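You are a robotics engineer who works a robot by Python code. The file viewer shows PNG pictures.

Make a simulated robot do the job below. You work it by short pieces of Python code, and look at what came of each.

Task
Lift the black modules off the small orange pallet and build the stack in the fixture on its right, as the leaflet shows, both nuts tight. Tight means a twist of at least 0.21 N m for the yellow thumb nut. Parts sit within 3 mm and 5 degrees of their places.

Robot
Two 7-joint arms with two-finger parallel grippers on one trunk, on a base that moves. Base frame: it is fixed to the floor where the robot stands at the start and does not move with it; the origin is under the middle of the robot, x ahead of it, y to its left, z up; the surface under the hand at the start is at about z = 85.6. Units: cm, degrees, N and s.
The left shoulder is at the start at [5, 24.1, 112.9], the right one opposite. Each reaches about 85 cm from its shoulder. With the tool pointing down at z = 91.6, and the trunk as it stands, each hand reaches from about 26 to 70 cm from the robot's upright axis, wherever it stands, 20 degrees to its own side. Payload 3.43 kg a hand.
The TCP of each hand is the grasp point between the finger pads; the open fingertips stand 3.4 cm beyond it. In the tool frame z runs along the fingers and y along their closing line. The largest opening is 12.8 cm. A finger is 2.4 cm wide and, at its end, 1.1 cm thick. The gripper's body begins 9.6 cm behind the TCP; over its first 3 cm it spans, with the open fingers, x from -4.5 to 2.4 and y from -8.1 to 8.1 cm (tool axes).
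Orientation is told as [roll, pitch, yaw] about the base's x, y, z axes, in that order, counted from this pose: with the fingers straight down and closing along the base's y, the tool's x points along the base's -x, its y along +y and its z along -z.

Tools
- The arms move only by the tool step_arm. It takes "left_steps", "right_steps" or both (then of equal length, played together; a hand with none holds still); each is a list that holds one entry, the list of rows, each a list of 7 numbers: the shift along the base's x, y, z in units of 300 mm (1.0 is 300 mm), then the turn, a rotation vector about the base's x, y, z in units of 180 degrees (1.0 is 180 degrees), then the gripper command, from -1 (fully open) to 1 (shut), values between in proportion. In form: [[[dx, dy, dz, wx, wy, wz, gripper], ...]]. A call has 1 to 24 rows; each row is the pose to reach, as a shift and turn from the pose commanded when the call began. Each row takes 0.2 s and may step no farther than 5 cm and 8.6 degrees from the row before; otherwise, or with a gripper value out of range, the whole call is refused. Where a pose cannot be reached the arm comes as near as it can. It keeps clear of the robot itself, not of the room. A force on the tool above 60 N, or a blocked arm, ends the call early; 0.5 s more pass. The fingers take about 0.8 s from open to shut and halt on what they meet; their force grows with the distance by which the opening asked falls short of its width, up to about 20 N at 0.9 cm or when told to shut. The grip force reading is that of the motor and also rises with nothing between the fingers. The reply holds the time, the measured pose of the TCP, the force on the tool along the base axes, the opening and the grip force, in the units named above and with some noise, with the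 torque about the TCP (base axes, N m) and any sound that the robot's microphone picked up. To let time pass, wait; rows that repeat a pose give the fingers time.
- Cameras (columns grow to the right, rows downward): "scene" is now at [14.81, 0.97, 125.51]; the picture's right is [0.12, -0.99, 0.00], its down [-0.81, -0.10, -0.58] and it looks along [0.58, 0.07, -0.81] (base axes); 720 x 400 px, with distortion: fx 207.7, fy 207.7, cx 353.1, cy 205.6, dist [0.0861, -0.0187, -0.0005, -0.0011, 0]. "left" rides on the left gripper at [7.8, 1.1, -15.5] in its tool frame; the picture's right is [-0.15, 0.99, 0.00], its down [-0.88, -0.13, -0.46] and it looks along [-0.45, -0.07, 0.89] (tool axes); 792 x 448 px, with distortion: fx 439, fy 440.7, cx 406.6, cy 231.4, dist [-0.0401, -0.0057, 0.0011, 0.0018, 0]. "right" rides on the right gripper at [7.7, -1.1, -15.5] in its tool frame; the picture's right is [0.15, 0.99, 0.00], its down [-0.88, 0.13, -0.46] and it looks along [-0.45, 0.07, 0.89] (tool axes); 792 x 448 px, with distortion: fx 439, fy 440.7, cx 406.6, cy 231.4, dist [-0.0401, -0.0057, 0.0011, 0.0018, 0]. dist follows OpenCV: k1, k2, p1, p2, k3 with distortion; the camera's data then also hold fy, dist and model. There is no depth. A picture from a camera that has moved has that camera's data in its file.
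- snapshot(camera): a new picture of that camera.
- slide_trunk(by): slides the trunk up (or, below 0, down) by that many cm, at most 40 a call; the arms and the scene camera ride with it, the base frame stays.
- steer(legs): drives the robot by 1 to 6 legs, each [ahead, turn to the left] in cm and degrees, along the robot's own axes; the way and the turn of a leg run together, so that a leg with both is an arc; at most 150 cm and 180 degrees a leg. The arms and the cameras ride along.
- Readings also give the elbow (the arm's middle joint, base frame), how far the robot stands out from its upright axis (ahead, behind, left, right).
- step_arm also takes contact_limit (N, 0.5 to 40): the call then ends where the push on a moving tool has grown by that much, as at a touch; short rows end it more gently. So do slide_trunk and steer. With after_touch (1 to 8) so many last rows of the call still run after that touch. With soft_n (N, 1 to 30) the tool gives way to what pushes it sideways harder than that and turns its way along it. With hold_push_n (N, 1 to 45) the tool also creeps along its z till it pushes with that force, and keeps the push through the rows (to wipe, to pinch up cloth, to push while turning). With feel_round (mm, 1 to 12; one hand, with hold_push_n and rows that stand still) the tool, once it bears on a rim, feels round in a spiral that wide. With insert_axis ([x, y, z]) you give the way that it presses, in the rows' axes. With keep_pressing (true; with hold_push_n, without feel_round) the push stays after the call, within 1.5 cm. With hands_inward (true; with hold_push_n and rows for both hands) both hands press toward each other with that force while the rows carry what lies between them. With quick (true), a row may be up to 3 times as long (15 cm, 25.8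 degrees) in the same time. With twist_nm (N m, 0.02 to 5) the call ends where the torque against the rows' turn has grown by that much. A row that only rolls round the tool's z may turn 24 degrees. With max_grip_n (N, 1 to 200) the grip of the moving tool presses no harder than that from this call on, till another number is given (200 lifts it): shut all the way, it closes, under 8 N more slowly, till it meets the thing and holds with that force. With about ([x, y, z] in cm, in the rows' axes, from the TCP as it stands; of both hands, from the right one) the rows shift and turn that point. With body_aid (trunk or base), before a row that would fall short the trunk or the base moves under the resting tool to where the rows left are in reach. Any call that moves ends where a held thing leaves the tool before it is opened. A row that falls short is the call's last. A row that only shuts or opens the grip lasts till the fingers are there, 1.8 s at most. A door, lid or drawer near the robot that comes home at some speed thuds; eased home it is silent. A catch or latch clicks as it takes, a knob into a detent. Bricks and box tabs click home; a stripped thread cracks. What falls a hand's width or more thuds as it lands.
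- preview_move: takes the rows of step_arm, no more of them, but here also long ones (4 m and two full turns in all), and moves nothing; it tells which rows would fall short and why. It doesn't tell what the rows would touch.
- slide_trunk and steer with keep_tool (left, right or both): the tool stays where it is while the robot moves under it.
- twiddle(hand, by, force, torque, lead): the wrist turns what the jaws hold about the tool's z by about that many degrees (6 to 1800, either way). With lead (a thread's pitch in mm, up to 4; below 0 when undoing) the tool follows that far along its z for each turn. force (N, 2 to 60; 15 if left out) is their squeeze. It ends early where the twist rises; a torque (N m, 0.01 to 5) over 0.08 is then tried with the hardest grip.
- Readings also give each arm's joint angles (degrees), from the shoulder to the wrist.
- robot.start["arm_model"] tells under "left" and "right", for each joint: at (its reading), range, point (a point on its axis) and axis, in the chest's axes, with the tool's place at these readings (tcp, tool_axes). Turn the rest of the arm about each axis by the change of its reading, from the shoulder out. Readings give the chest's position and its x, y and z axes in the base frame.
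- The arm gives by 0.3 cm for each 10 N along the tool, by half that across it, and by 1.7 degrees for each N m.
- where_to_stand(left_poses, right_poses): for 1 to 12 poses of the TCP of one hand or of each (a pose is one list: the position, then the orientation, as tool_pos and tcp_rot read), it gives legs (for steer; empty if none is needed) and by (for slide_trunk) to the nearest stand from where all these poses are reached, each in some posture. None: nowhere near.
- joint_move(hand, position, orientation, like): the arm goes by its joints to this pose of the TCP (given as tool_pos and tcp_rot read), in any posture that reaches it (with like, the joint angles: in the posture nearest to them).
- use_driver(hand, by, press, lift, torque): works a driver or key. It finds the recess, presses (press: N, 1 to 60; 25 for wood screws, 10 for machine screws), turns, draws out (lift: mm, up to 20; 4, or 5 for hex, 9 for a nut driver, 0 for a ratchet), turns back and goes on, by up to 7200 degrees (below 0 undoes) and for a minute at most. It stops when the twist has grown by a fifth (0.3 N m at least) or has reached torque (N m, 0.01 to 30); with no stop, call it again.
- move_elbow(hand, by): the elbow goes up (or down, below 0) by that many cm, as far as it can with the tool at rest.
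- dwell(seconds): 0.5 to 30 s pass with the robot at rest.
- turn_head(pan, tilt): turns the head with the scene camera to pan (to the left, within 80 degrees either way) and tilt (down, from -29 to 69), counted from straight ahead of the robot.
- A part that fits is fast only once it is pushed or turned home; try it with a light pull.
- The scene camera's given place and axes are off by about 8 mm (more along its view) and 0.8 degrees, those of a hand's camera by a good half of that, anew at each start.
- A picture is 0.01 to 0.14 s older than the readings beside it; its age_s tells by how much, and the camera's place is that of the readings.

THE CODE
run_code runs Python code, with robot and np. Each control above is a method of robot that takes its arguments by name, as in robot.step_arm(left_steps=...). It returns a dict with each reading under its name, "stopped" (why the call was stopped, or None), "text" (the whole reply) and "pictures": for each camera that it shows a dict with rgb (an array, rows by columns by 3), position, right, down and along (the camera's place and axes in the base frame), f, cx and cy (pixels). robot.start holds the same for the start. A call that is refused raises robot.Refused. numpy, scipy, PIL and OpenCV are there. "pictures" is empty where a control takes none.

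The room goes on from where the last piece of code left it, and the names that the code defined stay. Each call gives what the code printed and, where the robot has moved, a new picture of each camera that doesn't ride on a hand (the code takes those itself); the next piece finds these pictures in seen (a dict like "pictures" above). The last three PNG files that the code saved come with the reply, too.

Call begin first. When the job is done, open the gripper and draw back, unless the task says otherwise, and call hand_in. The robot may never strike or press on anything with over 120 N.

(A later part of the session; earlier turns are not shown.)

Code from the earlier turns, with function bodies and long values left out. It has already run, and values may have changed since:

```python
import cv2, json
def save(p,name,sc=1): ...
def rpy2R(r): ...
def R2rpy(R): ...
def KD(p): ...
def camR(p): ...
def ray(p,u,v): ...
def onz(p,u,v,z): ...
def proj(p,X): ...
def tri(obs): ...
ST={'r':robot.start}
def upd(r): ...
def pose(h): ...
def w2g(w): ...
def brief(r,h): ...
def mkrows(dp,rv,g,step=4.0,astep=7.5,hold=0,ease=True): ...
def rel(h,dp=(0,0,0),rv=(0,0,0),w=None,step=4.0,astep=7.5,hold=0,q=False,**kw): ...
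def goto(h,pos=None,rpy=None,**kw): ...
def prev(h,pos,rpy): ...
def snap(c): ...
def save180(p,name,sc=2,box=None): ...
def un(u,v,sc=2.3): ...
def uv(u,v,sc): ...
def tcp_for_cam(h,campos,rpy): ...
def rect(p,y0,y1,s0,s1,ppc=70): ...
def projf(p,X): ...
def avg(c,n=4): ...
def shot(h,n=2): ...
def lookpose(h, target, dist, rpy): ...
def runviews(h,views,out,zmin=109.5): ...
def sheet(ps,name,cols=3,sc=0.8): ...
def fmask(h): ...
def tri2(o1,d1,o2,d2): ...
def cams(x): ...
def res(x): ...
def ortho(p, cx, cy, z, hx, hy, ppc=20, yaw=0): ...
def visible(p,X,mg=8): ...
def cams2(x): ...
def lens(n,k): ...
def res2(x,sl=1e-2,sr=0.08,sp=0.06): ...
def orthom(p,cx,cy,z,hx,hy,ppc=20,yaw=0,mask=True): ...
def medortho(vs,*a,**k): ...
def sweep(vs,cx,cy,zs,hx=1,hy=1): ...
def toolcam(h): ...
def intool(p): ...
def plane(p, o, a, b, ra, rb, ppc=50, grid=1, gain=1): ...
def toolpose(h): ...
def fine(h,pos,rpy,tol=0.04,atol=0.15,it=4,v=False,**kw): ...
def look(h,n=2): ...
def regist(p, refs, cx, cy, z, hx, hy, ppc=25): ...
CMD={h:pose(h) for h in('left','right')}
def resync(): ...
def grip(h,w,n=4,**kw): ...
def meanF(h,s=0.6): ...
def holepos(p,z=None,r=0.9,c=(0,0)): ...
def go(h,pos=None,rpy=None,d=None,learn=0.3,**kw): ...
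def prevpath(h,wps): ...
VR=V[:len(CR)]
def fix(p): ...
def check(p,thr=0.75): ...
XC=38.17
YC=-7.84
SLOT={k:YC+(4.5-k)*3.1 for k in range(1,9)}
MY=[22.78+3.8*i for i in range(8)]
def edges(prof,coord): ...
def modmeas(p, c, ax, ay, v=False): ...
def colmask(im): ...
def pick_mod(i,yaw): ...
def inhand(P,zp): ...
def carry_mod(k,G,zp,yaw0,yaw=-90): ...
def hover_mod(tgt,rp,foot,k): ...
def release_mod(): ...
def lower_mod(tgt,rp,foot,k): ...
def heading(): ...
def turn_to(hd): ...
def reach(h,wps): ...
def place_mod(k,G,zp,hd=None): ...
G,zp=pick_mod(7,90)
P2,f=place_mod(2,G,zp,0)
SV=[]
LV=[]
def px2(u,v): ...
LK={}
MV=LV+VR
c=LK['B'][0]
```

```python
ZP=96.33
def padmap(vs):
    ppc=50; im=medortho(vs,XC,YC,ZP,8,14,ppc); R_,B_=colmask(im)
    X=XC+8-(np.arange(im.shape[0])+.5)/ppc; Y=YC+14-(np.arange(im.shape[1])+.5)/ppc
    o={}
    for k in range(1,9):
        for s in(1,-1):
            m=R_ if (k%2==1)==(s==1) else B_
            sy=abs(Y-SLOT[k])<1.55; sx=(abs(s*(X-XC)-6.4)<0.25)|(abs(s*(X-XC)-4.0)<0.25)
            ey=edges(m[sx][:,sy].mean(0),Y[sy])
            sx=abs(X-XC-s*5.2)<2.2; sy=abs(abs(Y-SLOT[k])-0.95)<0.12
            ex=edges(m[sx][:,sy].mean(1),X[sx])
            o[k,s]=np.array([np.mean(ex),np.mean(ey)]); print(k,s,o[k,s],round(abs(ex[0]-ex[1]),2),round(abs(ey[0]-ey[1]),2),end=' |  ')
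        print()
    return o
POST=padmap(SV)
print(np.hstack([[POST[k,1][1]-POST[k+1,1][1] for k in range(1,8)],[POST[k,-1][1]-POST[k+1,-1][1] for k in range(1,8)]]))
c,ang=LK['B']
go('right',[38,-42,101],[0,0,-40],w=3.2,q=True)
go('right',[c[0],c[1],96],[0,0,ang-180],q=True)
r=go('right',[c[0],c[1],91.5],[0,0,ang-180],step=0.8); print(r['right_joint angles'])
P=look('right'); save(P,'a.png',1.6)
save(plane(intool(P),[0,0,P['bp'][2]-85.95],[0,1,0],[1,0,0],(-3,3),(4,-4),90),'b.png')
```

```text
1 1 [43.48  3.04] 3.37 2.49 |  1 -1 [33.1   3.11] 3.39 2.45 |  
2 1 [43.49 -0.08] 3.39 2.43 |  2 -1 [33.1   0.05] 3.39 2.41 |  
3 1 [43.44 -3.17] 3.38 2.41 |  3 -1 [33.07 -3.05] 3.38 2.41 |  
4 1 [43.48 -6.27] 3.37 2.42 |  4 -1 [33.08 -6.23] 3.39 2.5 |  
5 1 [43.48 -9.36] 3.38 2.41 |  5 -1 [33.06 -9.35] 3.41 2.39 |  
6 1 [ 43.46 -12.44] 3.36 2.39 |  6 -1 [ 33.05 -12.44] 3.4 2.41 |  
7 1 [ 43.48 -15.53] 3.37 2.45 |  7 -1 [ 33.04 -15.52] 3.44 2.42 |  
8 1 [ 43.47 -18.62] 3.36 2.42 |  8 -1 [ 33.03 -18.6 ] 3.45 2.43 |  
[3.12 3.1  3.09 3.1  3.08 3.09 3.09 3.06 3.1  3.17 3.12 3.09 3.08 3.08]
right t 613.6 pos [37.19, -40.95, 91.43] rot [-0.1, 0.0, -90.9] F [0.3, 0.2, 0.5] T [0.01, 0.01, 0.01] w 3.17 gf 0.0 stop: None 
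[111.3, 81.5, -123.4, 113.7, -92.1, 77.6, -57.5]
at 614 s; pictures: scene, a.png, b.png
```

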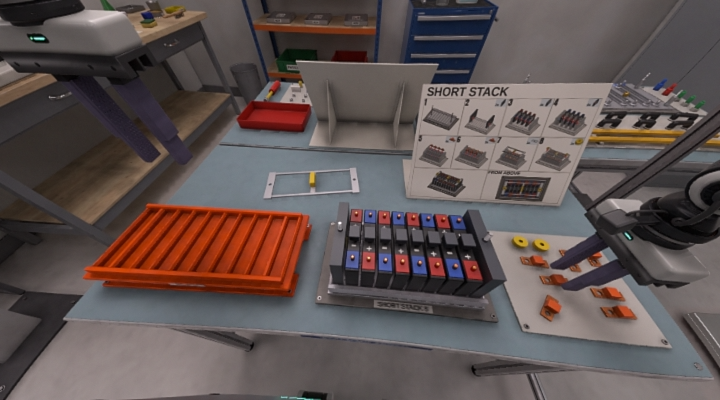

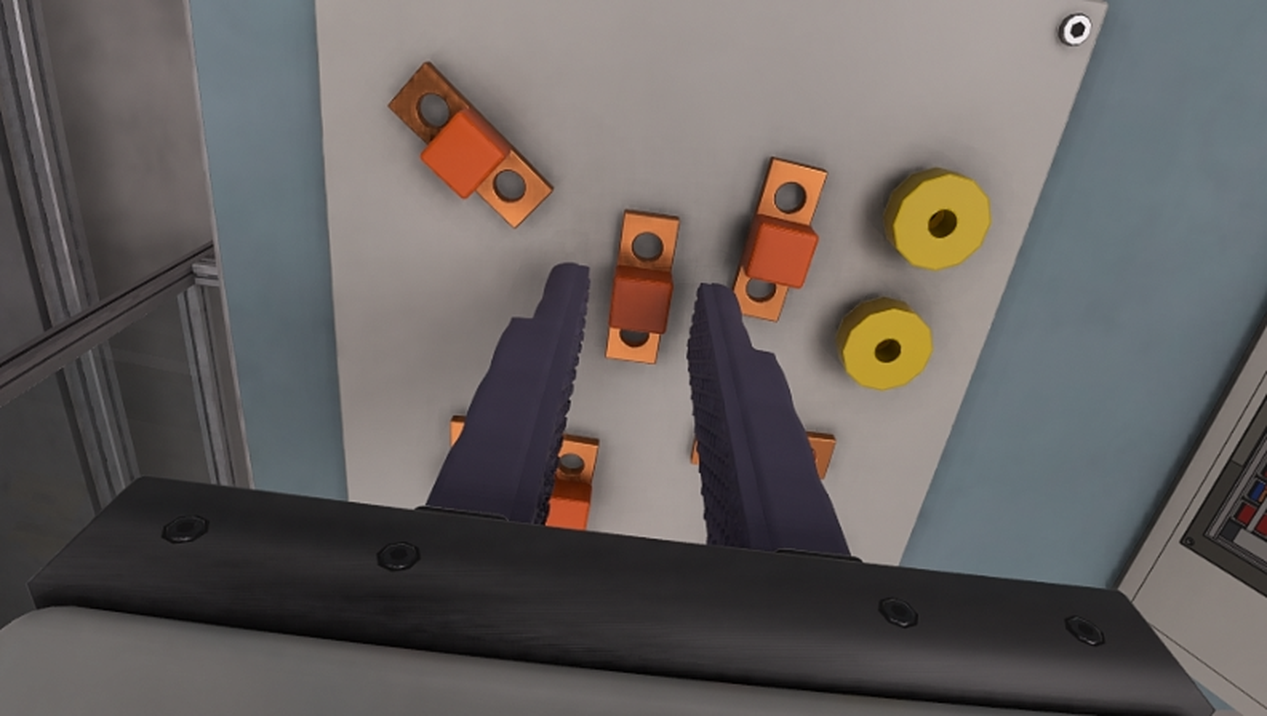

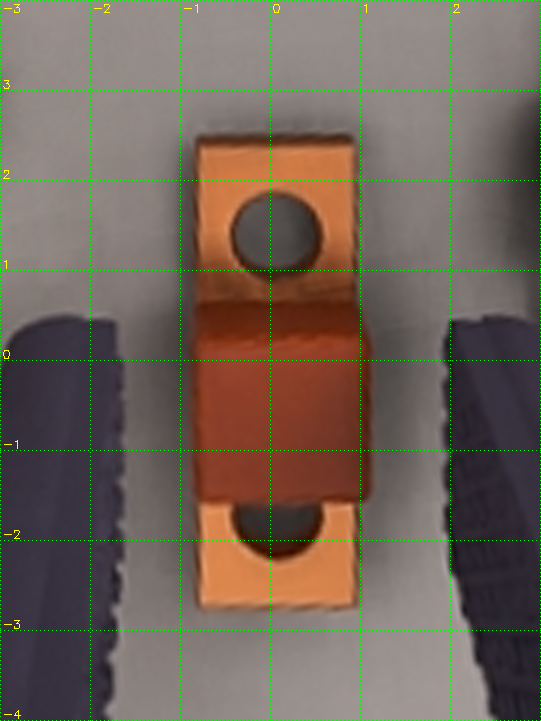

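```python
def linkmeas(P,z,c=(0,0),v=False):
    q=intool(P); ppc=60
    im=plane(q,[c[0],c[1],z],[1,0,0],[0,1,0],(-3.4,3.4),(-1.4,1.4),ppc,grid=0).astype(float)
    A=np.linspace(-3.4,3.4,im.shape[1]);B=np.linspace(-1.4,1.4,im.shape[0])
    m=np.maximum(im[...,0]-im[...,2]-12,0)
    pr=m[abs(B)<0.5].mean(0); ref=pr[(A<-2.2)&(A>-2.35)].mean()
    i=np.where(A<-2.25)[0][-1]
    while pr[i]>ref/2 and i>0: i-=1
    far=np.interp(ref/2,[pr[i],pr[i+1]],[A[i],A[i+1]])
    cx=far+2.58
    e1=edges(m[:,abs(A-cx-2.3)<0.12].mean(1),B); e2=edges(m[:,abs(A-cx+2.3)<0.12].mean(1),B)
    cy=(np.mean(e1)+np.mean(e2))/2; ang=np.degrees((np.mean(e1)-np.mean(e2))/4.6)
    # near hole
    sat=(im[...,0]-im[...,2])/(im.sum(2)+20)
    AA,BB=np.meshgrid(A,B); win=np.hypot(AA-cx-1.55,BB-np.mean(e1))<0.7
    hm=win&(sat<0.5*np.median(sat[(abs(AA-cx-2.3)<0.1)&(abs(BB-cy)<0.5)]))
    hx=AA[hm].mean() if hm.any() else np.nan
    if v: print('far',far,'sides',e1,e2,'hole',hx,BB[hm].mean())
    return np.array([c[0]+cx,c[1]+cy,ang]),round(abs(e1[1]-e1[0]),2),round(abs(e2[1]-e2[0]),2),round(hx-cx,2)
ZL=85.95
def pick_link(n,yaw,approach=True):
    c=LK[n][0]
    if approach:
        go('right',[c[0],c[1],97],[0,0,yaw],w=3.0,astep=8.3,q=True)
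        go('right',[c[0],c[1],91.5],[0,0,yaw],step=0.8,q=True)
    P=look('right'); m=linkmeas(P,P['bp'][2]-ZL); print('link',m)
    assert abs(m[1]-1.8)<0.2 and abs(m[2]-1.8)<0.2
    w=P['bp']+P['bR']@np.array([m[0][0],m[0][1],P['bp'][2]-ZL]); yw=R2rpy(P['bR'])[2]-m[0][2]
    if yw>90: yw-=360
    t=np.r_[w[:2],89.25]+(P['tp']-P['bp'])
    r=go('right',t,[0,0,yw],step=0.4,contact_limit=4,w=2.8); assert not r['stopped']
    grip('right',0,6)
    G=look('right'); zl=G['bp'][2]-ZL; print('gripped',round(zl,2),linkmeas(G,zl))
    go('right',d=[0,0,2],step=0.5,q=True)
    G2=look('right'); m=linkmeas(G2,zl); print('lifted',m,ST['r']['right_grip_width'])
    return G2,zl,m[0]
print(linkmeas(P,P['bp'][2]-ZL,v=True))
G,zl,lm=pick_link('B',-90,False)
save(G,'a.png',1.3)
save(plane(intool(G),[0,0,zl],[0,1,0],[1,0,0],(-3,3),(4,-4),90),'b.png')
```

```text
far -2.743678372928041 sides (np.float64(-0.8077508960573476), np.float64(0.9291062801932368)) (np.float64(-0.7924390243902438), np.float64(0.9477401129943505)) hole 1.4102634194831014 0.05197150430748846
(array([-0.16,  0.07, -0.21]), np.float64(1.74), np.float64(1.74), np.float64(1.57))
link (array([-0.16,  0.06, -0.2 ]), np.float64(1.73), np.float64(1.74), np.float64(1.57))
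right t 616.2 pos [37.21, -41.15, 89.24] rot [-0.1, 0.2, -90.3] F [-0.6, 0.0, 0.3] T [0.02, -0.02, -0.02] w 2.8 gf 0.0 stop: None 
right t 617.7 pos [37.21, -41.15, 89.23] rot [-0.1, 0.2, -90.3] F [-0.3, -0.2, -0.5] T [-0.02, -0.04, -0.02] w 1.77 gf 19.7 stop: None {'left_mean force': [0.19, -0.07, -0.02], 'right_mean force': [-0.03, -0.12, -0.04]}
gripped 3.27 (array([0.09, 0.04, 0.27]), np.float64(1.74), np.float64(1.74), np.float64(1.58))
lifted (array([0.1 , 0.04, 0.25]), np.float64(1.75), np.float64(1.73), np.float64(1.59)) 1.77
at 620 s; pictures: scene, a.png, b.png
```

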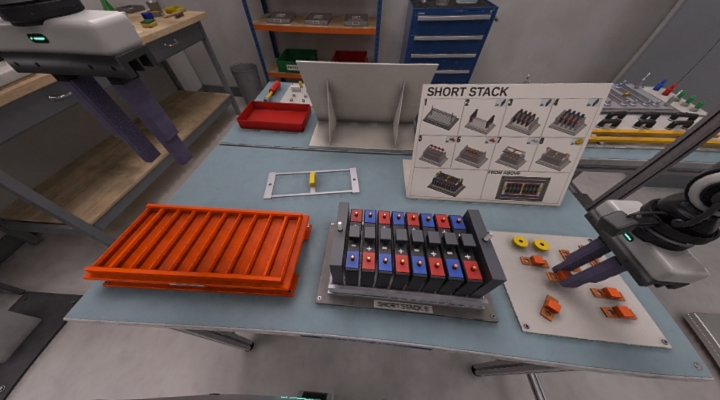

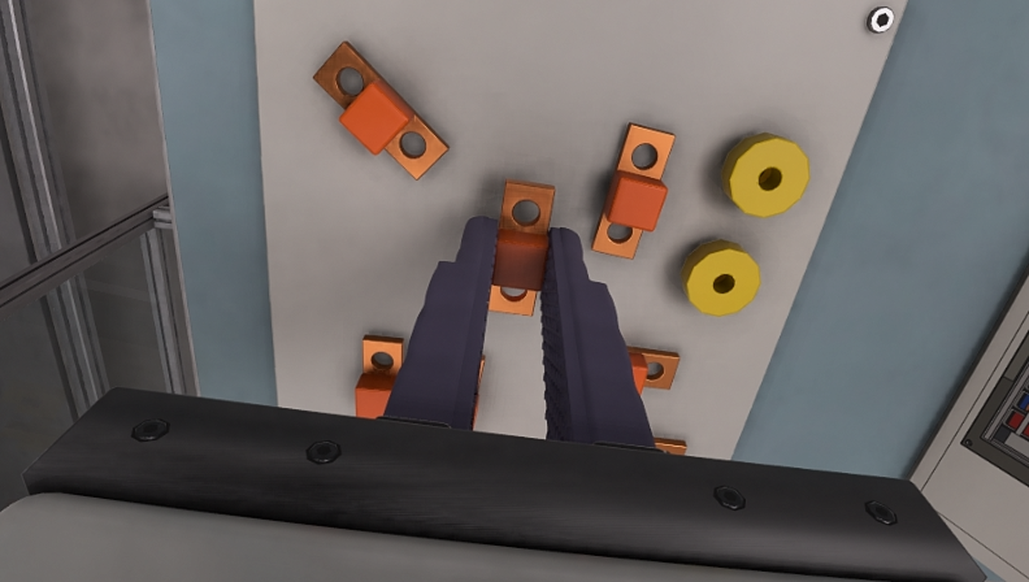

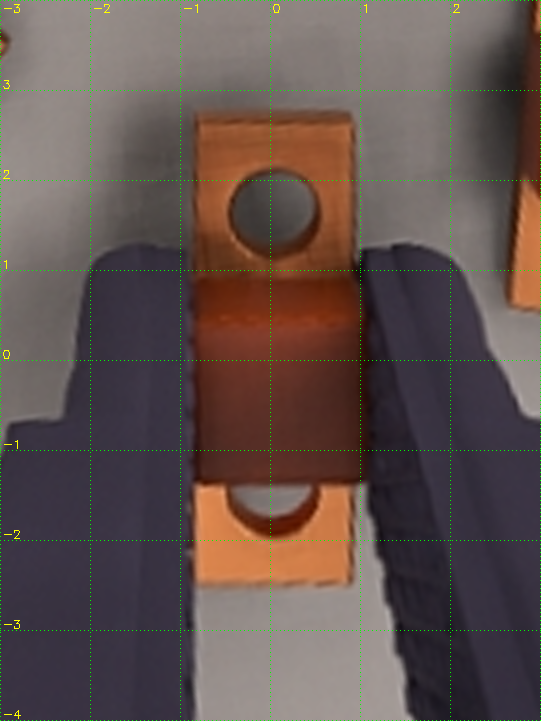

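```python
def link_target(k,s,zl,lm):
    a,b=POST[k,s],POST[k+1,s]; c=(a+b)/2; d=a-b
    yaw=np.degrees(np.arctan2(d[1],d[0]))-180+lm[2]
    yaw=-90+0.7*(yaw+90)
    off=rpy2R([0,0,yaw])@np.array([lm[0],lm[1],zl+0.33])
    return c,np.array([c[0],c[1],0])-off,[0,0,yaw]
def stackreg(P,k,s):
    o=[]
    for kk in (k-1,k,k+1):
        if kk<1: continue
        for a in [(XC+0.1-s*2.9,SLOT[kk],ZP,1.2,1.5)]:
            if visible(P,a[:3]):
                e=regist(P,SV,*a)
                if e is not None and e[2]>0.8: o.append(e)
    return np.array(o)
def hover_link(k,s,zl,lm):
    c,t,rp=link_target(k,s,zl,lm)
    go('right',[None,None,107],step=2.5,q=True)
    assert reach('right',[[t[0],t[1],107,*rp],[t[0],t[1],99.8,*rp]])
    go('right',[t[0],t[1],107],rp,step=3,astep=8.3,q=True)
    r=go('right',[t[0],t[1],t[2]+98.0],rp,step=0.7,q=True)
    P=look('right'); w=P['bp']+P['bR']@np.array([lm[0],lm[1],zl+0.33])
    e=stackreg(P,k,s); print('link',w,'posts',c,'reg',e,R2rpy(P['bR']))
    return P,c,t,rp,w,e
P,c,t,rp,w,e=hover_link(1,1,zl,lm)
save(P,'a.png',1.6)
```

```text
link [43.46  1.5  98.06] posts [43.49  1.48] reg [] [ -0.21  -0.23 -89.86]
at 628 s; pictures: scene, a.png
```

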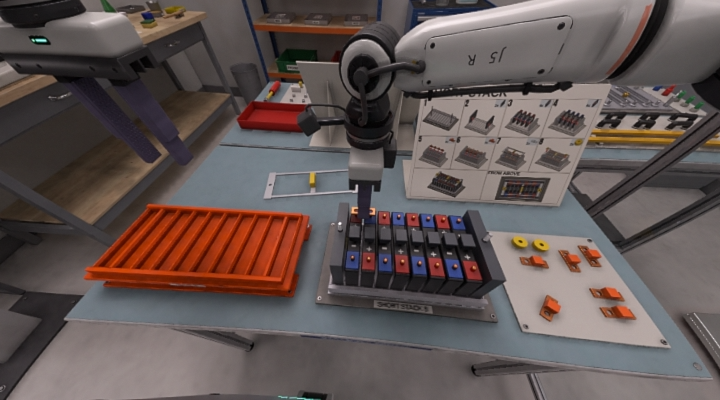

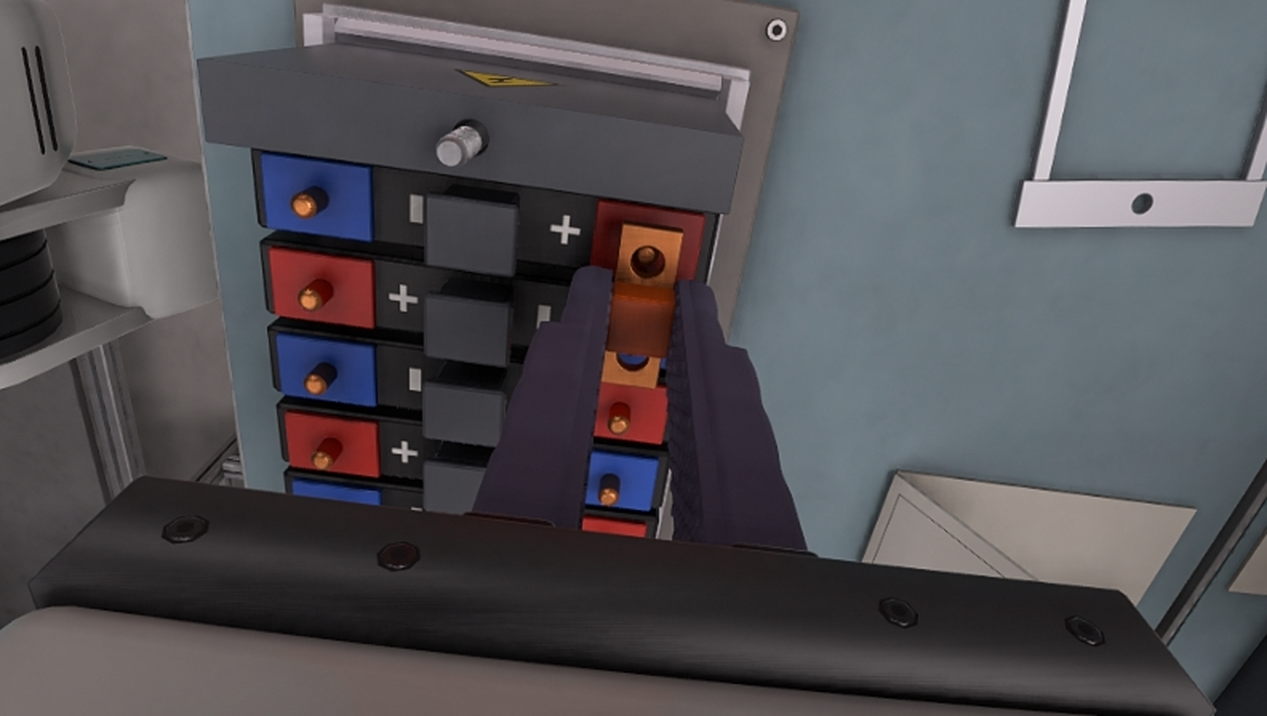

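```python
def stackreg(P,k,s):
    o=[]
    for kk in range(max(1,k-2),min(8,k+2)+1):
        for sd in(1,-1):
            if (kk%2==1)!=(sd==1): continue
            a=(XC+0.1+sd*2.53,(POST[kk,1][1]+POST[kk,-1][1])/2,ZP,0.64,0.64)
            if visible(P,a[:3]):
                e=regist(P,SV,*a)
                if e is not None and e[2]>0.85: o.append(e)
    return np.array(o)
print(stackreg(P,1,1))
def seat_link(c,t,rp,w,e,zl,lm):
    err=c+(np.median(e[:,:2],0) if len(e) else 0)-w[:2]
    t=t.copy(); t[:2]=CMD['right'][0][:2]+0.6*np.clip(err,-0.3,0.3); print('err',err)
    r=go('right',[t[0],t[1],t[2]+95.9],rp,step=0.15,contact_limit=5)
    P=look('right'); w=P['bp']+P['bR']@np.array([lm[0],lm[1],zl+0.33]); print('link bottom',w,meanF('right'))
    return P,w
P2,w2=seat_link(c,t,rp,w,stackreg(P,1,1),zl,lm); save(P2,'a.png',1.6)
```

```text
[[-0.02 -0.02  0.94]]
err [-0.   -0.04]
right t 630.8 pos [43.38, 1.38, 100.19] rot [0.4, -0.1, -89.9] F [0.0, -0.1, 0.8] T [0.02, 0.02, 0.0] w 1.82 gf 20.3 stop: stopped in row 14 (right hand): the force on the tool changed by as much as was asked; the commanded pose now lies on the row's line, as far along as the tool got 
link bottom [43.45  1.51 96.64] (array([-0.04, -0.04,  0.16]), array([0.02, 0.03, 0.02]))
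at 632 s; pictures: scene, a.png
```

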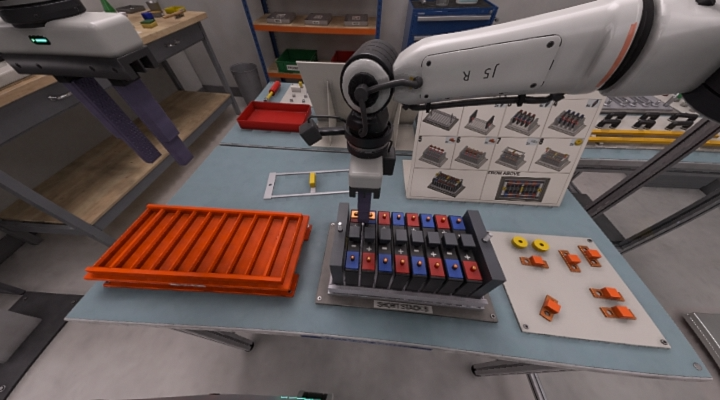

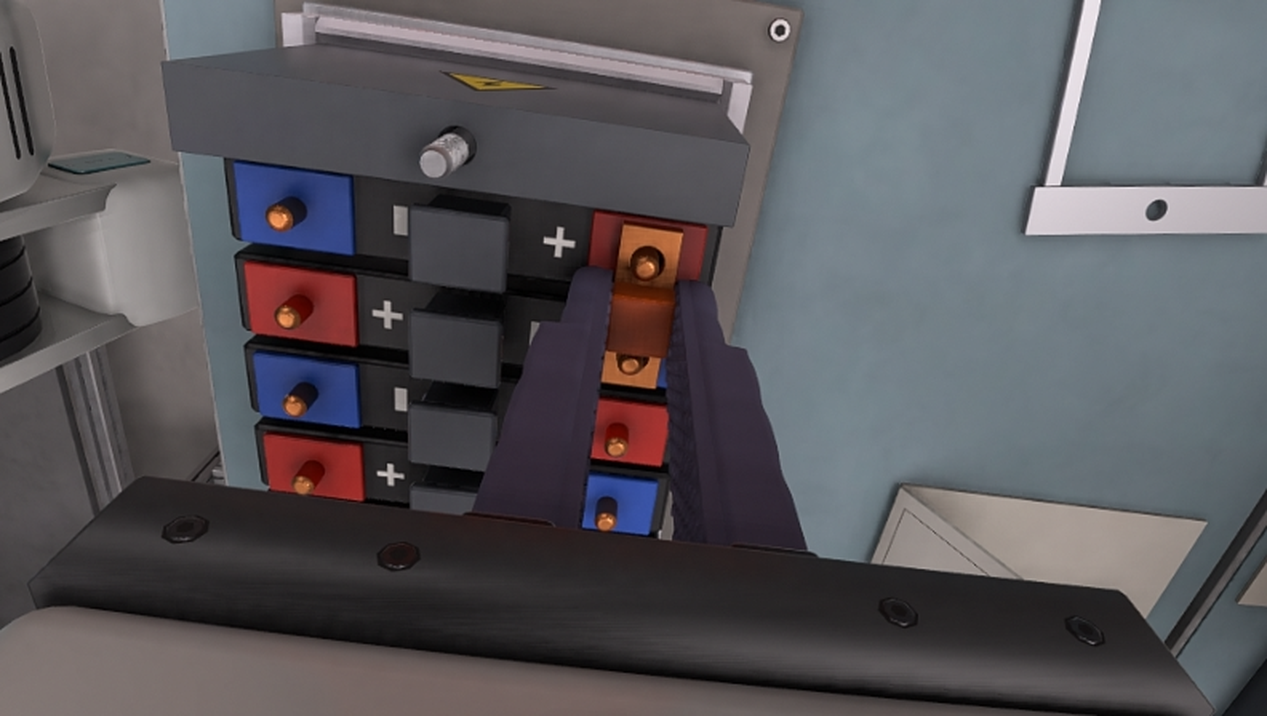

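```python
for i in range(3):
    r=go('right',d=[0,0,-0.15],step=0.08,learn=0,q=True); F=meanF('right'); print(pose('right')[0],F)
    if F[0][2]>5: break
P2=look('right')
save(np.hstack([plane(intool(p),[0,0,zl],[0,1,0],[1,0,0],(-2.5,2.5),(4,-4),90) for p in(G,P2)]),'a.png')
```

```text
[ 43.48   1.23 100.3 ] (array([-0.03,  0.9 ,  2.29]), array([ 0.08,  0.02, -0.01]))
[ 43.5    1.24 100.3 ] (array([-1.74, -1.19,  7.21]), array([0.02, 0.12, 0.  ]))
at 635 s; pictures: scene, a.png
```

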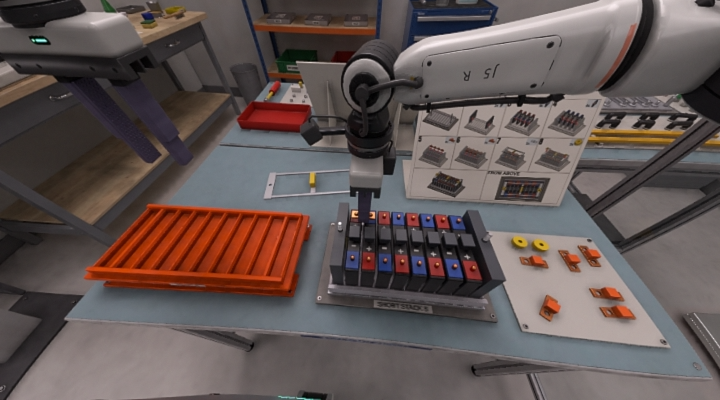

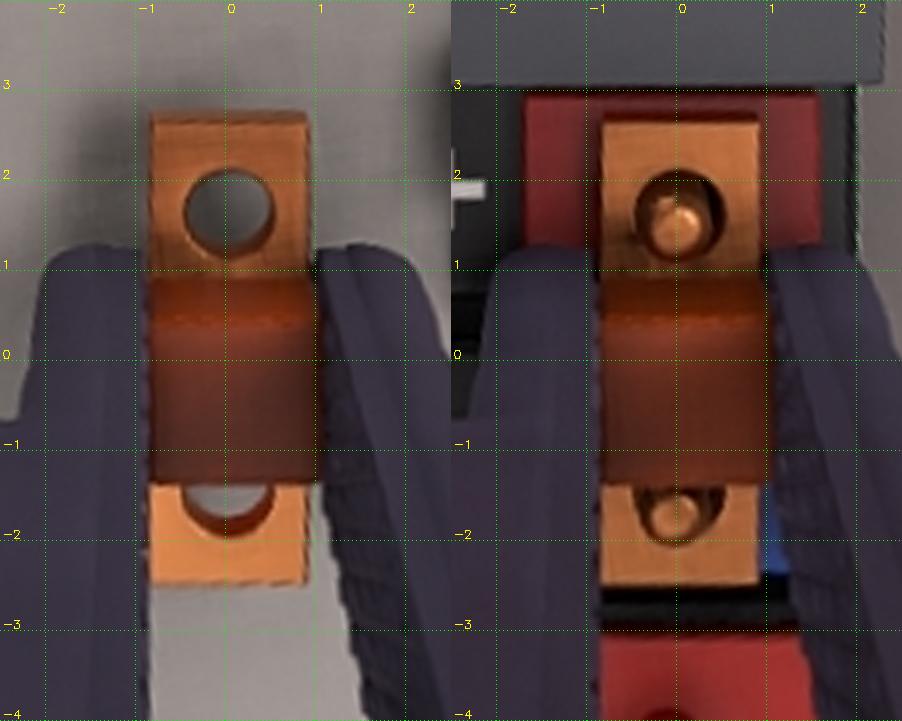

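```python
go('right',d=[0,0,0.25],learn=0,q=True)
grip('right',2.9,4)
go('right',[None,None,107],step=1.2,q=True)
Pa=look('right')
go('right',[47,-3,106],[0,50,-90],q=True) if False else None
go('right',[44,-2,107],[0,0,0],astep=8.3,q=True,w=9)
Pb=look('right')
go('right',[44,-2,106],[0,-30,0],q=True)
Pc=look('right')
vs=[Pa,Pb,Pc]
print('link plate',sweep(vs,43.47,3.7,np.arange(96.2,97.6,0.05),1.0,0.45))
print('pad',sweep(vs,44.9,-3.17,np.arange(96,97,0.05),0.45,1.3),sweep(SV,45.0,-6.27,np.arange(96,97,0.05),0.3,0.9))
save(Pc['rgb'][::-1,::-1][130:330,200:600].copy(),'a.png',4)
```

```text
right t 636.4 pos [43.61, 1.25, 100.2] rot [0.1, 0.0, -89.8] F [-0.9, -0.2, 0.1] T [-0.01, 0.01, -0.02] w 2.86 gf 0.2 stop: None {'left_mean force': [-0.22, 0.17, -0.07], 'right_mean force': [-0.3, -0.13, 0.67]}
link plate (np.float64(97.05), np.float32(0.6), 3)
pad (np.float64(96.5), np.float32(0.66), 3) (np.float64(96.7), np.float32(0.88), 5)
at 643 s; pictures: scene, a.png
```

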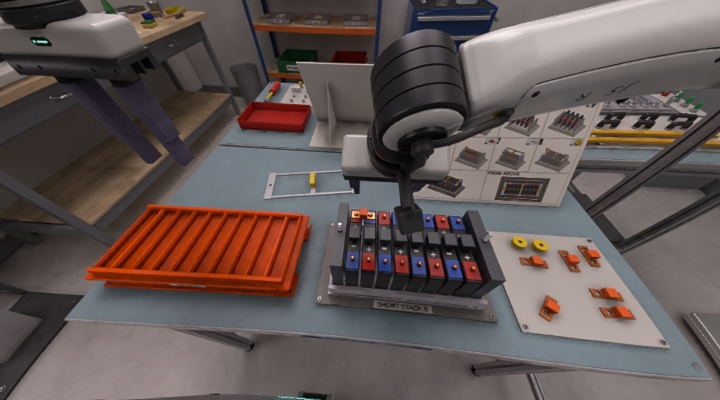

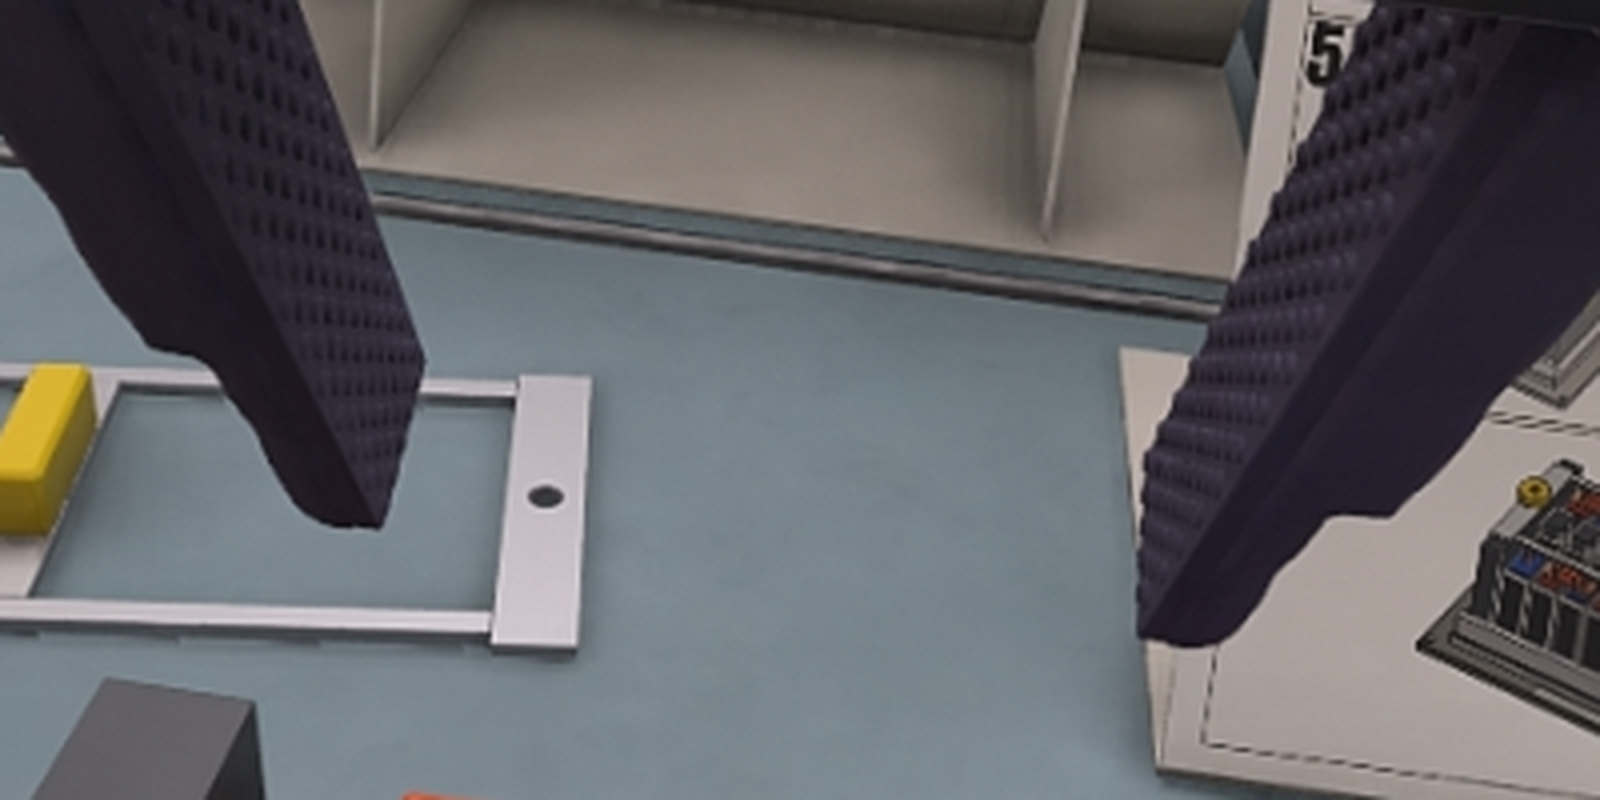

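```python
def crop(p,X,hw=70,hh=45,sc=6,rot=True):
    u,v=projf(p,np.array([X],float))[0].astype(int)
    a=np.pad(p['rgb'],((200,200),(200,200),(0,0)))[v+200-hh:v+200+hh,u+200-hw:u+200+hw]
    if rot: a=a[::-1,::-1]
    return cv2.resize(np.ascontiguousarray(a),None,fx=sc,fy=sc,interpolation=cv2.INTER_CUBIC)
save(np.hstack([crop(p,[43.5,0,97],90,55,4) for p in(Pb,Pc)]),'a.png')
```

```text
at 643 s; pictures: a.png
```

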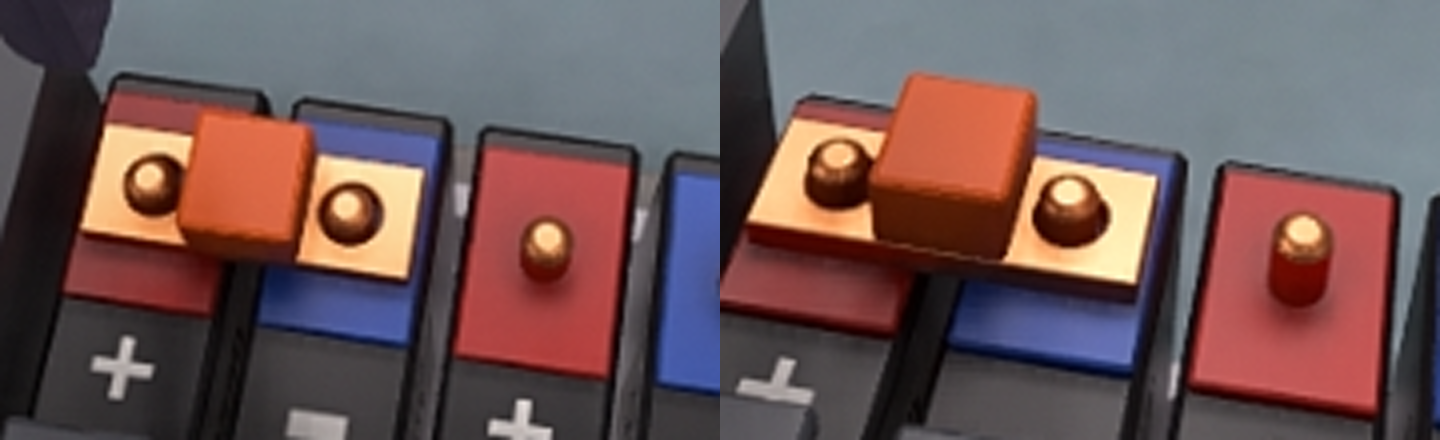

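```python
ZP=96.58; POST=padmap(SV); ZP=96.35
def link_yaw(n):
    a=LK[n][1]
    cands=[y for y in(a,a-180,a-360) if -185<y<5]
    return cands
for n in LK: print(n,link_yaw(n))
def release_link():
    grip('right',2.9,4)
    go('right',[None,None,107],step=1.5,q=True)
def do_link(n,yaw,k,s):
    c=LK[n][0]
    assert reach('right',[[c[0],c[1],107,0,0,yaw],[c[0],c[1],89.2,0,0,yaw]])
    go('right',[c[0],c[1],107],[0,0,yaw],w=3.0,astep=8.3,q=True)
    G,zl,lm=pick_link(n,yaw)
    P,c,t,rp,w,e=hover_link(k,s,zl,lm)
    P2,w2=seat_link(c,t,rp,w,e,zl,lm)
    LAST.update(P=P,P2=P2,w2=w2,zl=zl,lm=lm,t=t,rp=rp,c=c)
    ok=96.4<w2[2]<96.85
    if ok: release_link()
    return ok
LAST={}
go('right',[44,-4,108],[0,0,-30],q=True)
print(do_link('A',-95.7,3,1))
P=look('right'); save(np.hstack([crop(p,[43.5,-4.7,97],90,70,4,False) for p in(LAST['P2'],P)]),'a.png')
```

```text
1 1 [43.43  2.98] 3.32 2.4 |  1 -1 [33.12  2.98] 3.35 2.42 |  
2 1 [43.41 -0.07] 3.34 2.38 |  2 -1 [33.12 -0.05] 3.37 2.4 |  
3 1 [43.36 -3.14] 3.36 2.4 |  3 -1 [33.08 -3.13] 3.37 2.39 |  
4 1 [43.4  -6.22] 3.35 2.41 |  4 -1 [33.1  -6.23] 3.36 2.4 |  
5 1 [43.4 -9.3] 3.35 2.4 |  5 -1 [33.09 -9.29] 3.35 2.39 |  
6 1 [ 43.39 -12.38] 3.36 2.38 |  6 -1 [ 33.07 -12.38] 3.34 2.39 |  
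7 1 [ 43.42 -15.45] 3.36 2.42 |  7 -1 [ 33.07 -15.44] 3.41 2.39 |  
8 1 [ 43.4  -18.52] 3.33 2.39 |  8 -1 [ 33.06 -18.49] 3.42 2.4 |  
A [np.float64(-95.67035734389387)]
B [np.float64(-90.81265159425385)]
C [np.float64(-39.49105030178397)]
D [np.float64(-0.40924860803500235), np.float64(-180.409248608035)]
E [np.float64(0.41219274140225515), np.float64(-179.58780725859773)]
F [np.float64(-92.88296345253946)]
G [np.float64(-88.35165549510386)]
link (array([-0.23,  0.07, -0.19]), np.float64(1.73), np.float64(1.74), np.float64(1.58))
right t 651.9 pos [41.4, -38.61, 89.25] rot [0.0, 0.0, -95.6] F [-0.5, 0.3, -0.4] T [0.0, 0.01, -0.01] w 2.77 gf 0.0 stop: None 
right t 653.7 pos [41.4, -38.6, 89.23] rot [0.0, 0.0, -95.6] F [0.2, -0.3, 0.1] T [0.03, 0.02, 0.0] w 1.82 gf 20.0 stop: None {'left_mean force': [-0.18, -0.1, 0.02], 'right_mean force': [-0.08, -0.09, -0.05]}
gripped 3.31 (array([-0.04,  0.04, -0.16]), np.float64(1.74), np.float64(1.74), np.float64(1.58))
lifted (array([-0.04,  0.04, -0.17]), np.float64(1.75), np.float64(1.74), np.float64(1.6)) 1.82
link [43.3  -4.63 98.08] posts [43.38 -4.68] reg [[-0.04 -0.02  0.96]
 [-0.04 -0.02  0.97]] [ -0.04  -0.17 -89.72]
err [ 0.04 -0.06]
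right t 665.9 pos [43.23, -4.63, 100.44] rot [-0.1, -0.2, -89.8] F [1.1, -0.1, 0.8] T [-0.03, -0.02, -0.02] w 1.81 gf 19.4 stop: stopped in row 12 (right hand): the force on the tool changed by as much as was asked; the commanded pose now lies on the row's line, as far along as the tool got 
link bottom [43.3  -4.61 96.79] (array([0.01, 0.27, 0.32]), array([-0.04,  0.  ,  0.01]))
right t 668.4 pos [43.24, -4.63, 100.44] rot [0.1, 0.1, -89.2] F [-0.2, 0.8, -0.2] T [-0.02, 0.01, 0.01] w 2.91 gf 0.1 stop: None {'left_mean force': [-0.05, -0.12, -0.05], 'right_mean force': [0.17, 0.15, -0.09]}
True
at 670 s; pictures: scene, a.png
```

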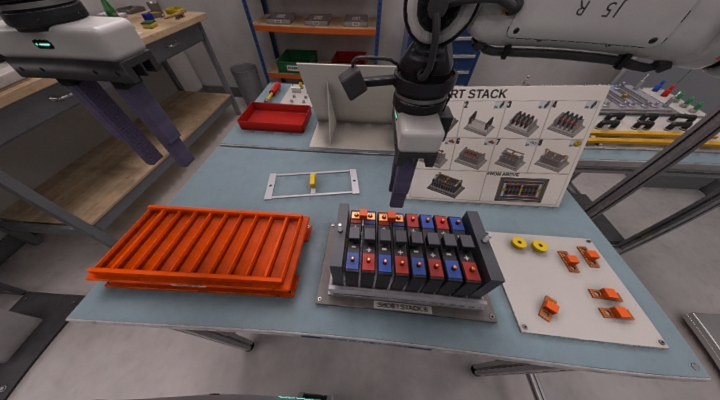

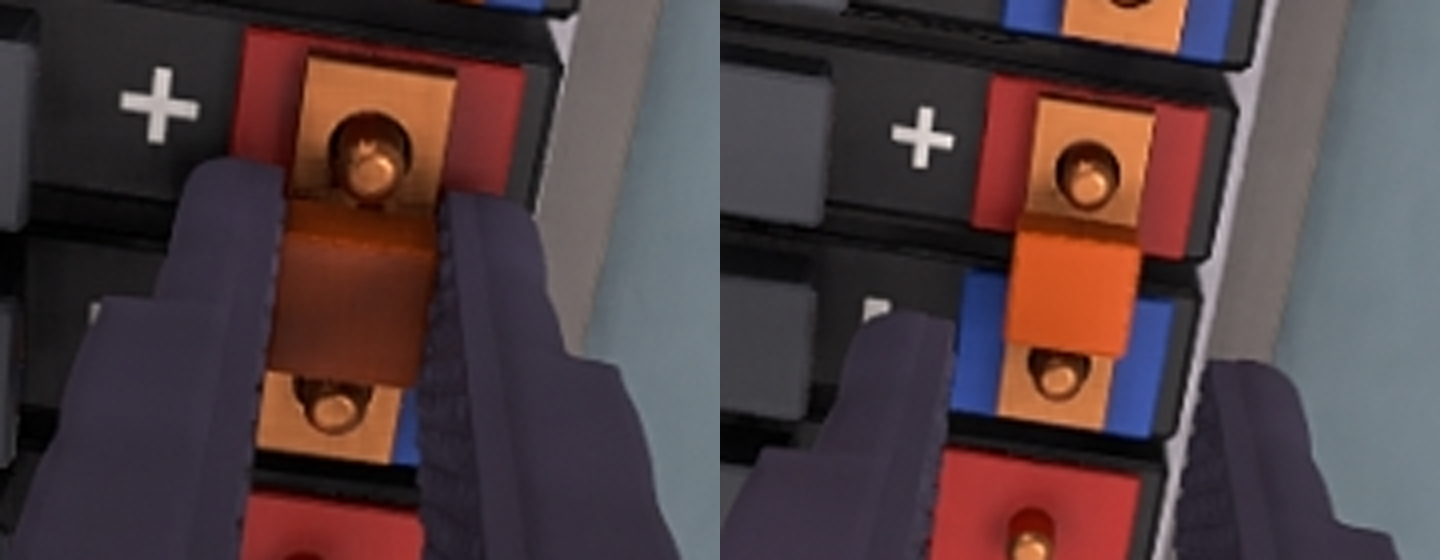

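```python
import inspect
def pick_link(n,yaw,approach=True):
    c=LK[n][0]
    if approach:
        go('right',[c[0],c[1],97],[0,0,yaw],w=2.55,astep=8.3,q=True)
        go('right',[c[0],c[1],91.5],[0,0,yaw],step=0.8,q=True)
    P=look('right'); m=linkmeas(P,P['bp'][2]-ZL); print('link',m)
    assert abs(m[1]-1.8)<0.2 and abs(m[2]-1.8)<0.2
    w=P['bp']+P['bR']@np.array([m[0][0],m[0][1],P['bp'][2]-ZL]); yw=R2rpy(P['bR'])[2]-m[0][2]
    if yw>90: yw-=360
    t=np.r_[w[:2],89.25]+(P['tp']-P['bp'])
    go('right',[t[0],t[1],91.0],[0,0,yw],step=0.3,q=True)
    r=go('right',t,[0,0,yw],step=0.3,contact_limit=4); assert not r['stopped']
    grip('right',0,6)
    G=look('right'); zl=G['bp'][2]-ZL; print('gripped',round(zl,2),linkmeas(G,zl))
    go('right',d=[0,0,2],step=0.5,q=True)
    G2=look('right'); m=linkmeas(G2,zl); print('lifted',m,ST['r']['right_grip_width'])
    assert abs(m[1]-1.75)<0.12 and abs(m[3]-1.58)<0.1
    return G2,zl,m[0]
ims=[]
for n,yaw,k in(('F',-92.9,5),('G',-88.4,7)):
    ok=do_link(n,yaw,k,1); print(n,ok)
    P=look('right'); ims.append(crop(P,np.r_[LAST['c'],97],70,70,4,False))
    if not ok: break
save(np.hstack(ims),'a.png')
```

```text
link (array([-0.36,  0.01,  0.1 ]), np.float64(1.73), np.float64(1.74), np.float64(1.6))
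right t 679.4 pos [35.38, -49.85, 89.29] rot [0.0, 0.0, -93.0] F [0.7, -1.0, 1.3] T [0.02, -0.02, -0.01] w 2.51 gf 0.1 stop: None 
right t 681.2 pos [35.39, -49.85, 89.27] rot [0.0, 0.0, -93.0] F [-1.0, 0.3, -0.1] T [0.05, 0.0, -0.02] w 1.82 gf 20.0 stop: None {'left_mean force': [-0.08, -0.09, 0.1], 'right_mean force': [-0.11, 0.03, 0.12]}
gripped 3.31 (array([0.1 , 0.04, 0.08]), np.float64(1.76), np.float64(1.74), np.float64(1.59))
lifted (array([0.1 , 0.04, 0.08]), np.float64(1.76), np.float64(1.74), np.float64(1.6)) 1.82
link [ 43.35 -10.74  98.  ] posts [ 43.4  -10.84] reg [[ 0.02 -0.01  0.96]
 [ 0.03  0.    0.96]] [  0.02   0.03 -90.19]
err [ 0.07 -0.1 ]
right t 694.2 pos [43.37, -10.96, 100.23] rot [0.0, 0.0, -90.2] F [-1.0, 0.1, -0.4] T [-0.03, 0.01, 0.02] w 1.82 gf 20.1 stop: stopped in row 13 (right hand): the force on the tool changed by as much as was asked; the commanded pose now lies on the row's line, as far along as the tool got 
link bottom [ 43.34 -10.85  96.59] (array([-0.21,  0.05, -0.18]), array([-0.01,  0.  ,  0.01]))
right t 696.7 pos [43.37, -10.96, 100.23] rot [0.0, 0.0, -90.2] F [-0.3, 0.8, 0.3] T [0.02, 0.01, -0.02] w 2.88 gf 0.1 stop: None {'left_mean force': [-0.05, -0.21, -0.14], 'right_mean force': [-0.06, 0.15, 0.12]}
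F True
link (array([-0.26, -0.03,  0.37]), np.float64(1.73), np.float64(1.75), np.float64(1.6))
right t 706.8 pos [32.08, -49.48, 89.25] rot [0.0, -0.1, -88.3] F [0.0, 0.3, -0.5] T [-0.01, 0.01, 0.02] w 2.49 gf 0.0 stop: None 
right t 709.0 pos [32.08, -49.48, 89.23] rot [0.0, -0.1, -88.3] F [-0.7, -0.1, 0.5] T [0.0, 0.02, 0.01] w 1.78 gf 20.1 stop: None {'left_mean force': [0.01, 0.01, -0.01], 'right_mean force': [0.08, 0.15, -0.17]}
gripped 3.33 (array([-0.04,  0.04,  0.03]), np.float64(1.75), np.float64(1.74), np.float64(1.59))
lifted (array([-0.04,  0.04,  0.02]), np.float64(1.76), np.float64(1.74), np.float64(1.61)) 1.78
link [ 43.42 -16.76  98.02] posts [ 43.41 -16.98] reg [[ 0.01 -0.01  0.96]
 [ 0.01 -0.    0.96]
 [ 0.    0.01  0.96]] [  0.08   0.07 -90.03]
err [-0.   -0.22]
right t 720.0 pos [43.47, -16.87, 101.2] rot [0.1, 0.0, -90.0] F [-0.8, -0.3, -0.4] T [-0.04, 0.03, 0.01] w 1.78 gf 19.9 stop: stopped in row 5 (right hand): the force on the tool changed by as much as was asked; the commanded pose now lies on the row's line, as far along as the tool got 
link bottom [ 43.42 -16.83  97.57] (array([ 0.48, -0.38, -0.06]), array([0.01, 0.03, 0.01]))
G False
at 722 s; pictures: scene, a.png
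```

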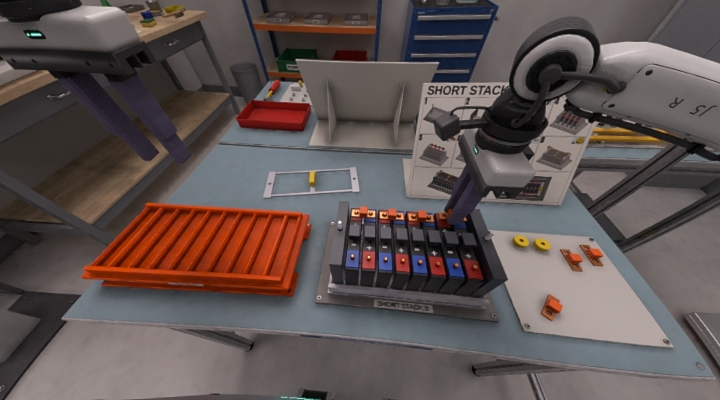

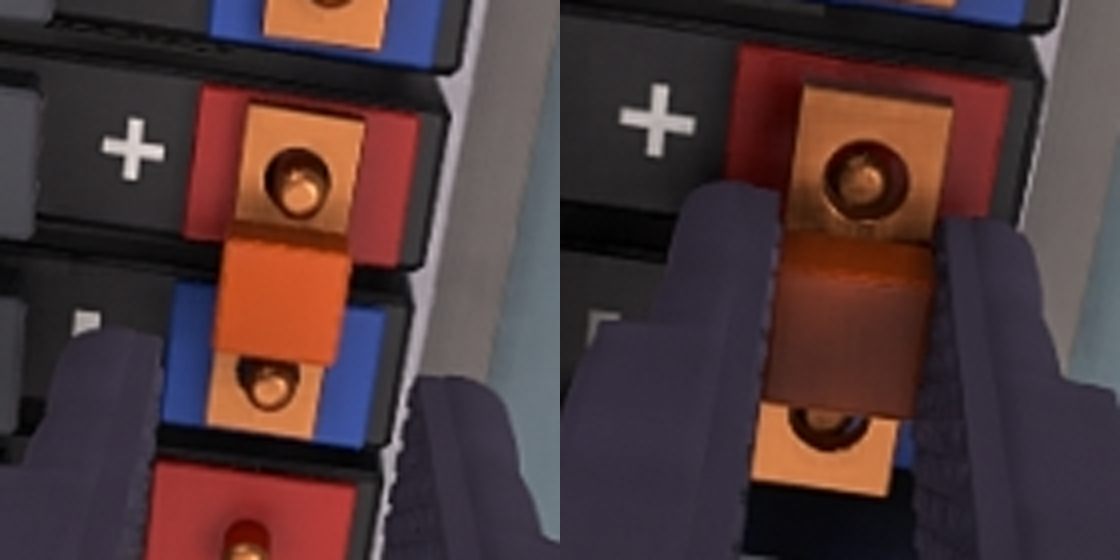

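```python
def seat_link(c,t,rp,w,e,zl,lm,tries=3):
    t=t.copy(); cc=c+(np.median(e[:,:2],0) if len(e) else 0)
    for i in range(tries):
        for j in range(3):
            err=cc-w[:2]; print('err',err)
            if abs(err).max()<0.08: break
            xy=CMD['right'][0][:2]+0.7*np.clip(err,-0.3,0.3)
            go('right',[xy[0],xy[1],t[2]+98.0],rp,step=0.12,q=True,learn=0)
            P=look('right'); w=P['bp']+P['bR']@np.array([lm[0],lm[1],zl+0.33])
        r=go('right',[None,None,t[2]+96.0],rp,step=0.15,contact_limit=5,learn=0)
        P=look('right'); w=P['bp']+P['bR']@np.array([lm[0],lm[1],zl+0.33]); print('link bottom',w)
        if w[2]<96.85: break
        go('right',[None,None,t[2]+98.0],rp,step=0.2,q=True,learn=0)
        P=look('right'); w=P['bp']+P['bR']@np.array([lm[0],lm[1],zl+0.33])
    return P,w
L=LAST
go('right',[None,None,L['t'][2]+98.0],L['rp'],step=0.2,q=True)
P=look('right'); w=P['bp']+P['bR']@np.array([L['lm'][0],L['lm'][1],L['zl']+0.33])
P2,w2=seat_link(L['c'],L['t'],L['rp'],w,stackreg(P,7,1),L['zl'],L['lm'])
if w2[2]<96.85: release_link()
P=look('right'); save(np.hstack([crop(p,np.r_[L['c'],97],70,70,4,False) for p in(P2,P)]),'a.png')
```

```text
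err [-0.01 -0.16]
err [0.23 0.03]
err [-0.04  0.07]
right t 727.2 pos [43.59, -17.11, 101.03] rot [-0.1, 0.0, -90.4] F [-2.9, -0.1, -0.8] T [-0.06, 0.06, 0.05] w 1.78 gf 20.2 stop: stopped in row 7 (right hand): the force on the tool changed by as much as was asked; the commanded pose now lies on the row's line, as far along as the tool got 
link bottom [ 43.49 -17.13  97.45]
err [-0.13  0.06]
err [-0.02 -0.05]
right t 733.4 pos [43.46, -17.13, 100.15] rot [-0.1, 0.0, -90.4] F [0.0, -1.8, 0.3] T [-0.02, -0.01, -0.03] w 1.78 gf 20.0 stop: stopped in row 14 (right hand): the force on the tool changed by as much as was asked; the commanded pose now lies on the row's line, as far along as the tool got 
link bottom [ 43.42 -17.03  96.53]
right t 735.3 pos [43.52, -16.83, 100.16] rot [-0.1, -0.1, -90.4] F [0.4, 0.0, 0.4] T [-0.03, 0.02, -0.05] w 2.88 gf 0.2 stop: None {'left_mean force': [-0.27, 0.07, 0.03], 'right_mean force': [0.02, -0.59, -0.25]}
at 737 s; pictures: scene, a.png
```

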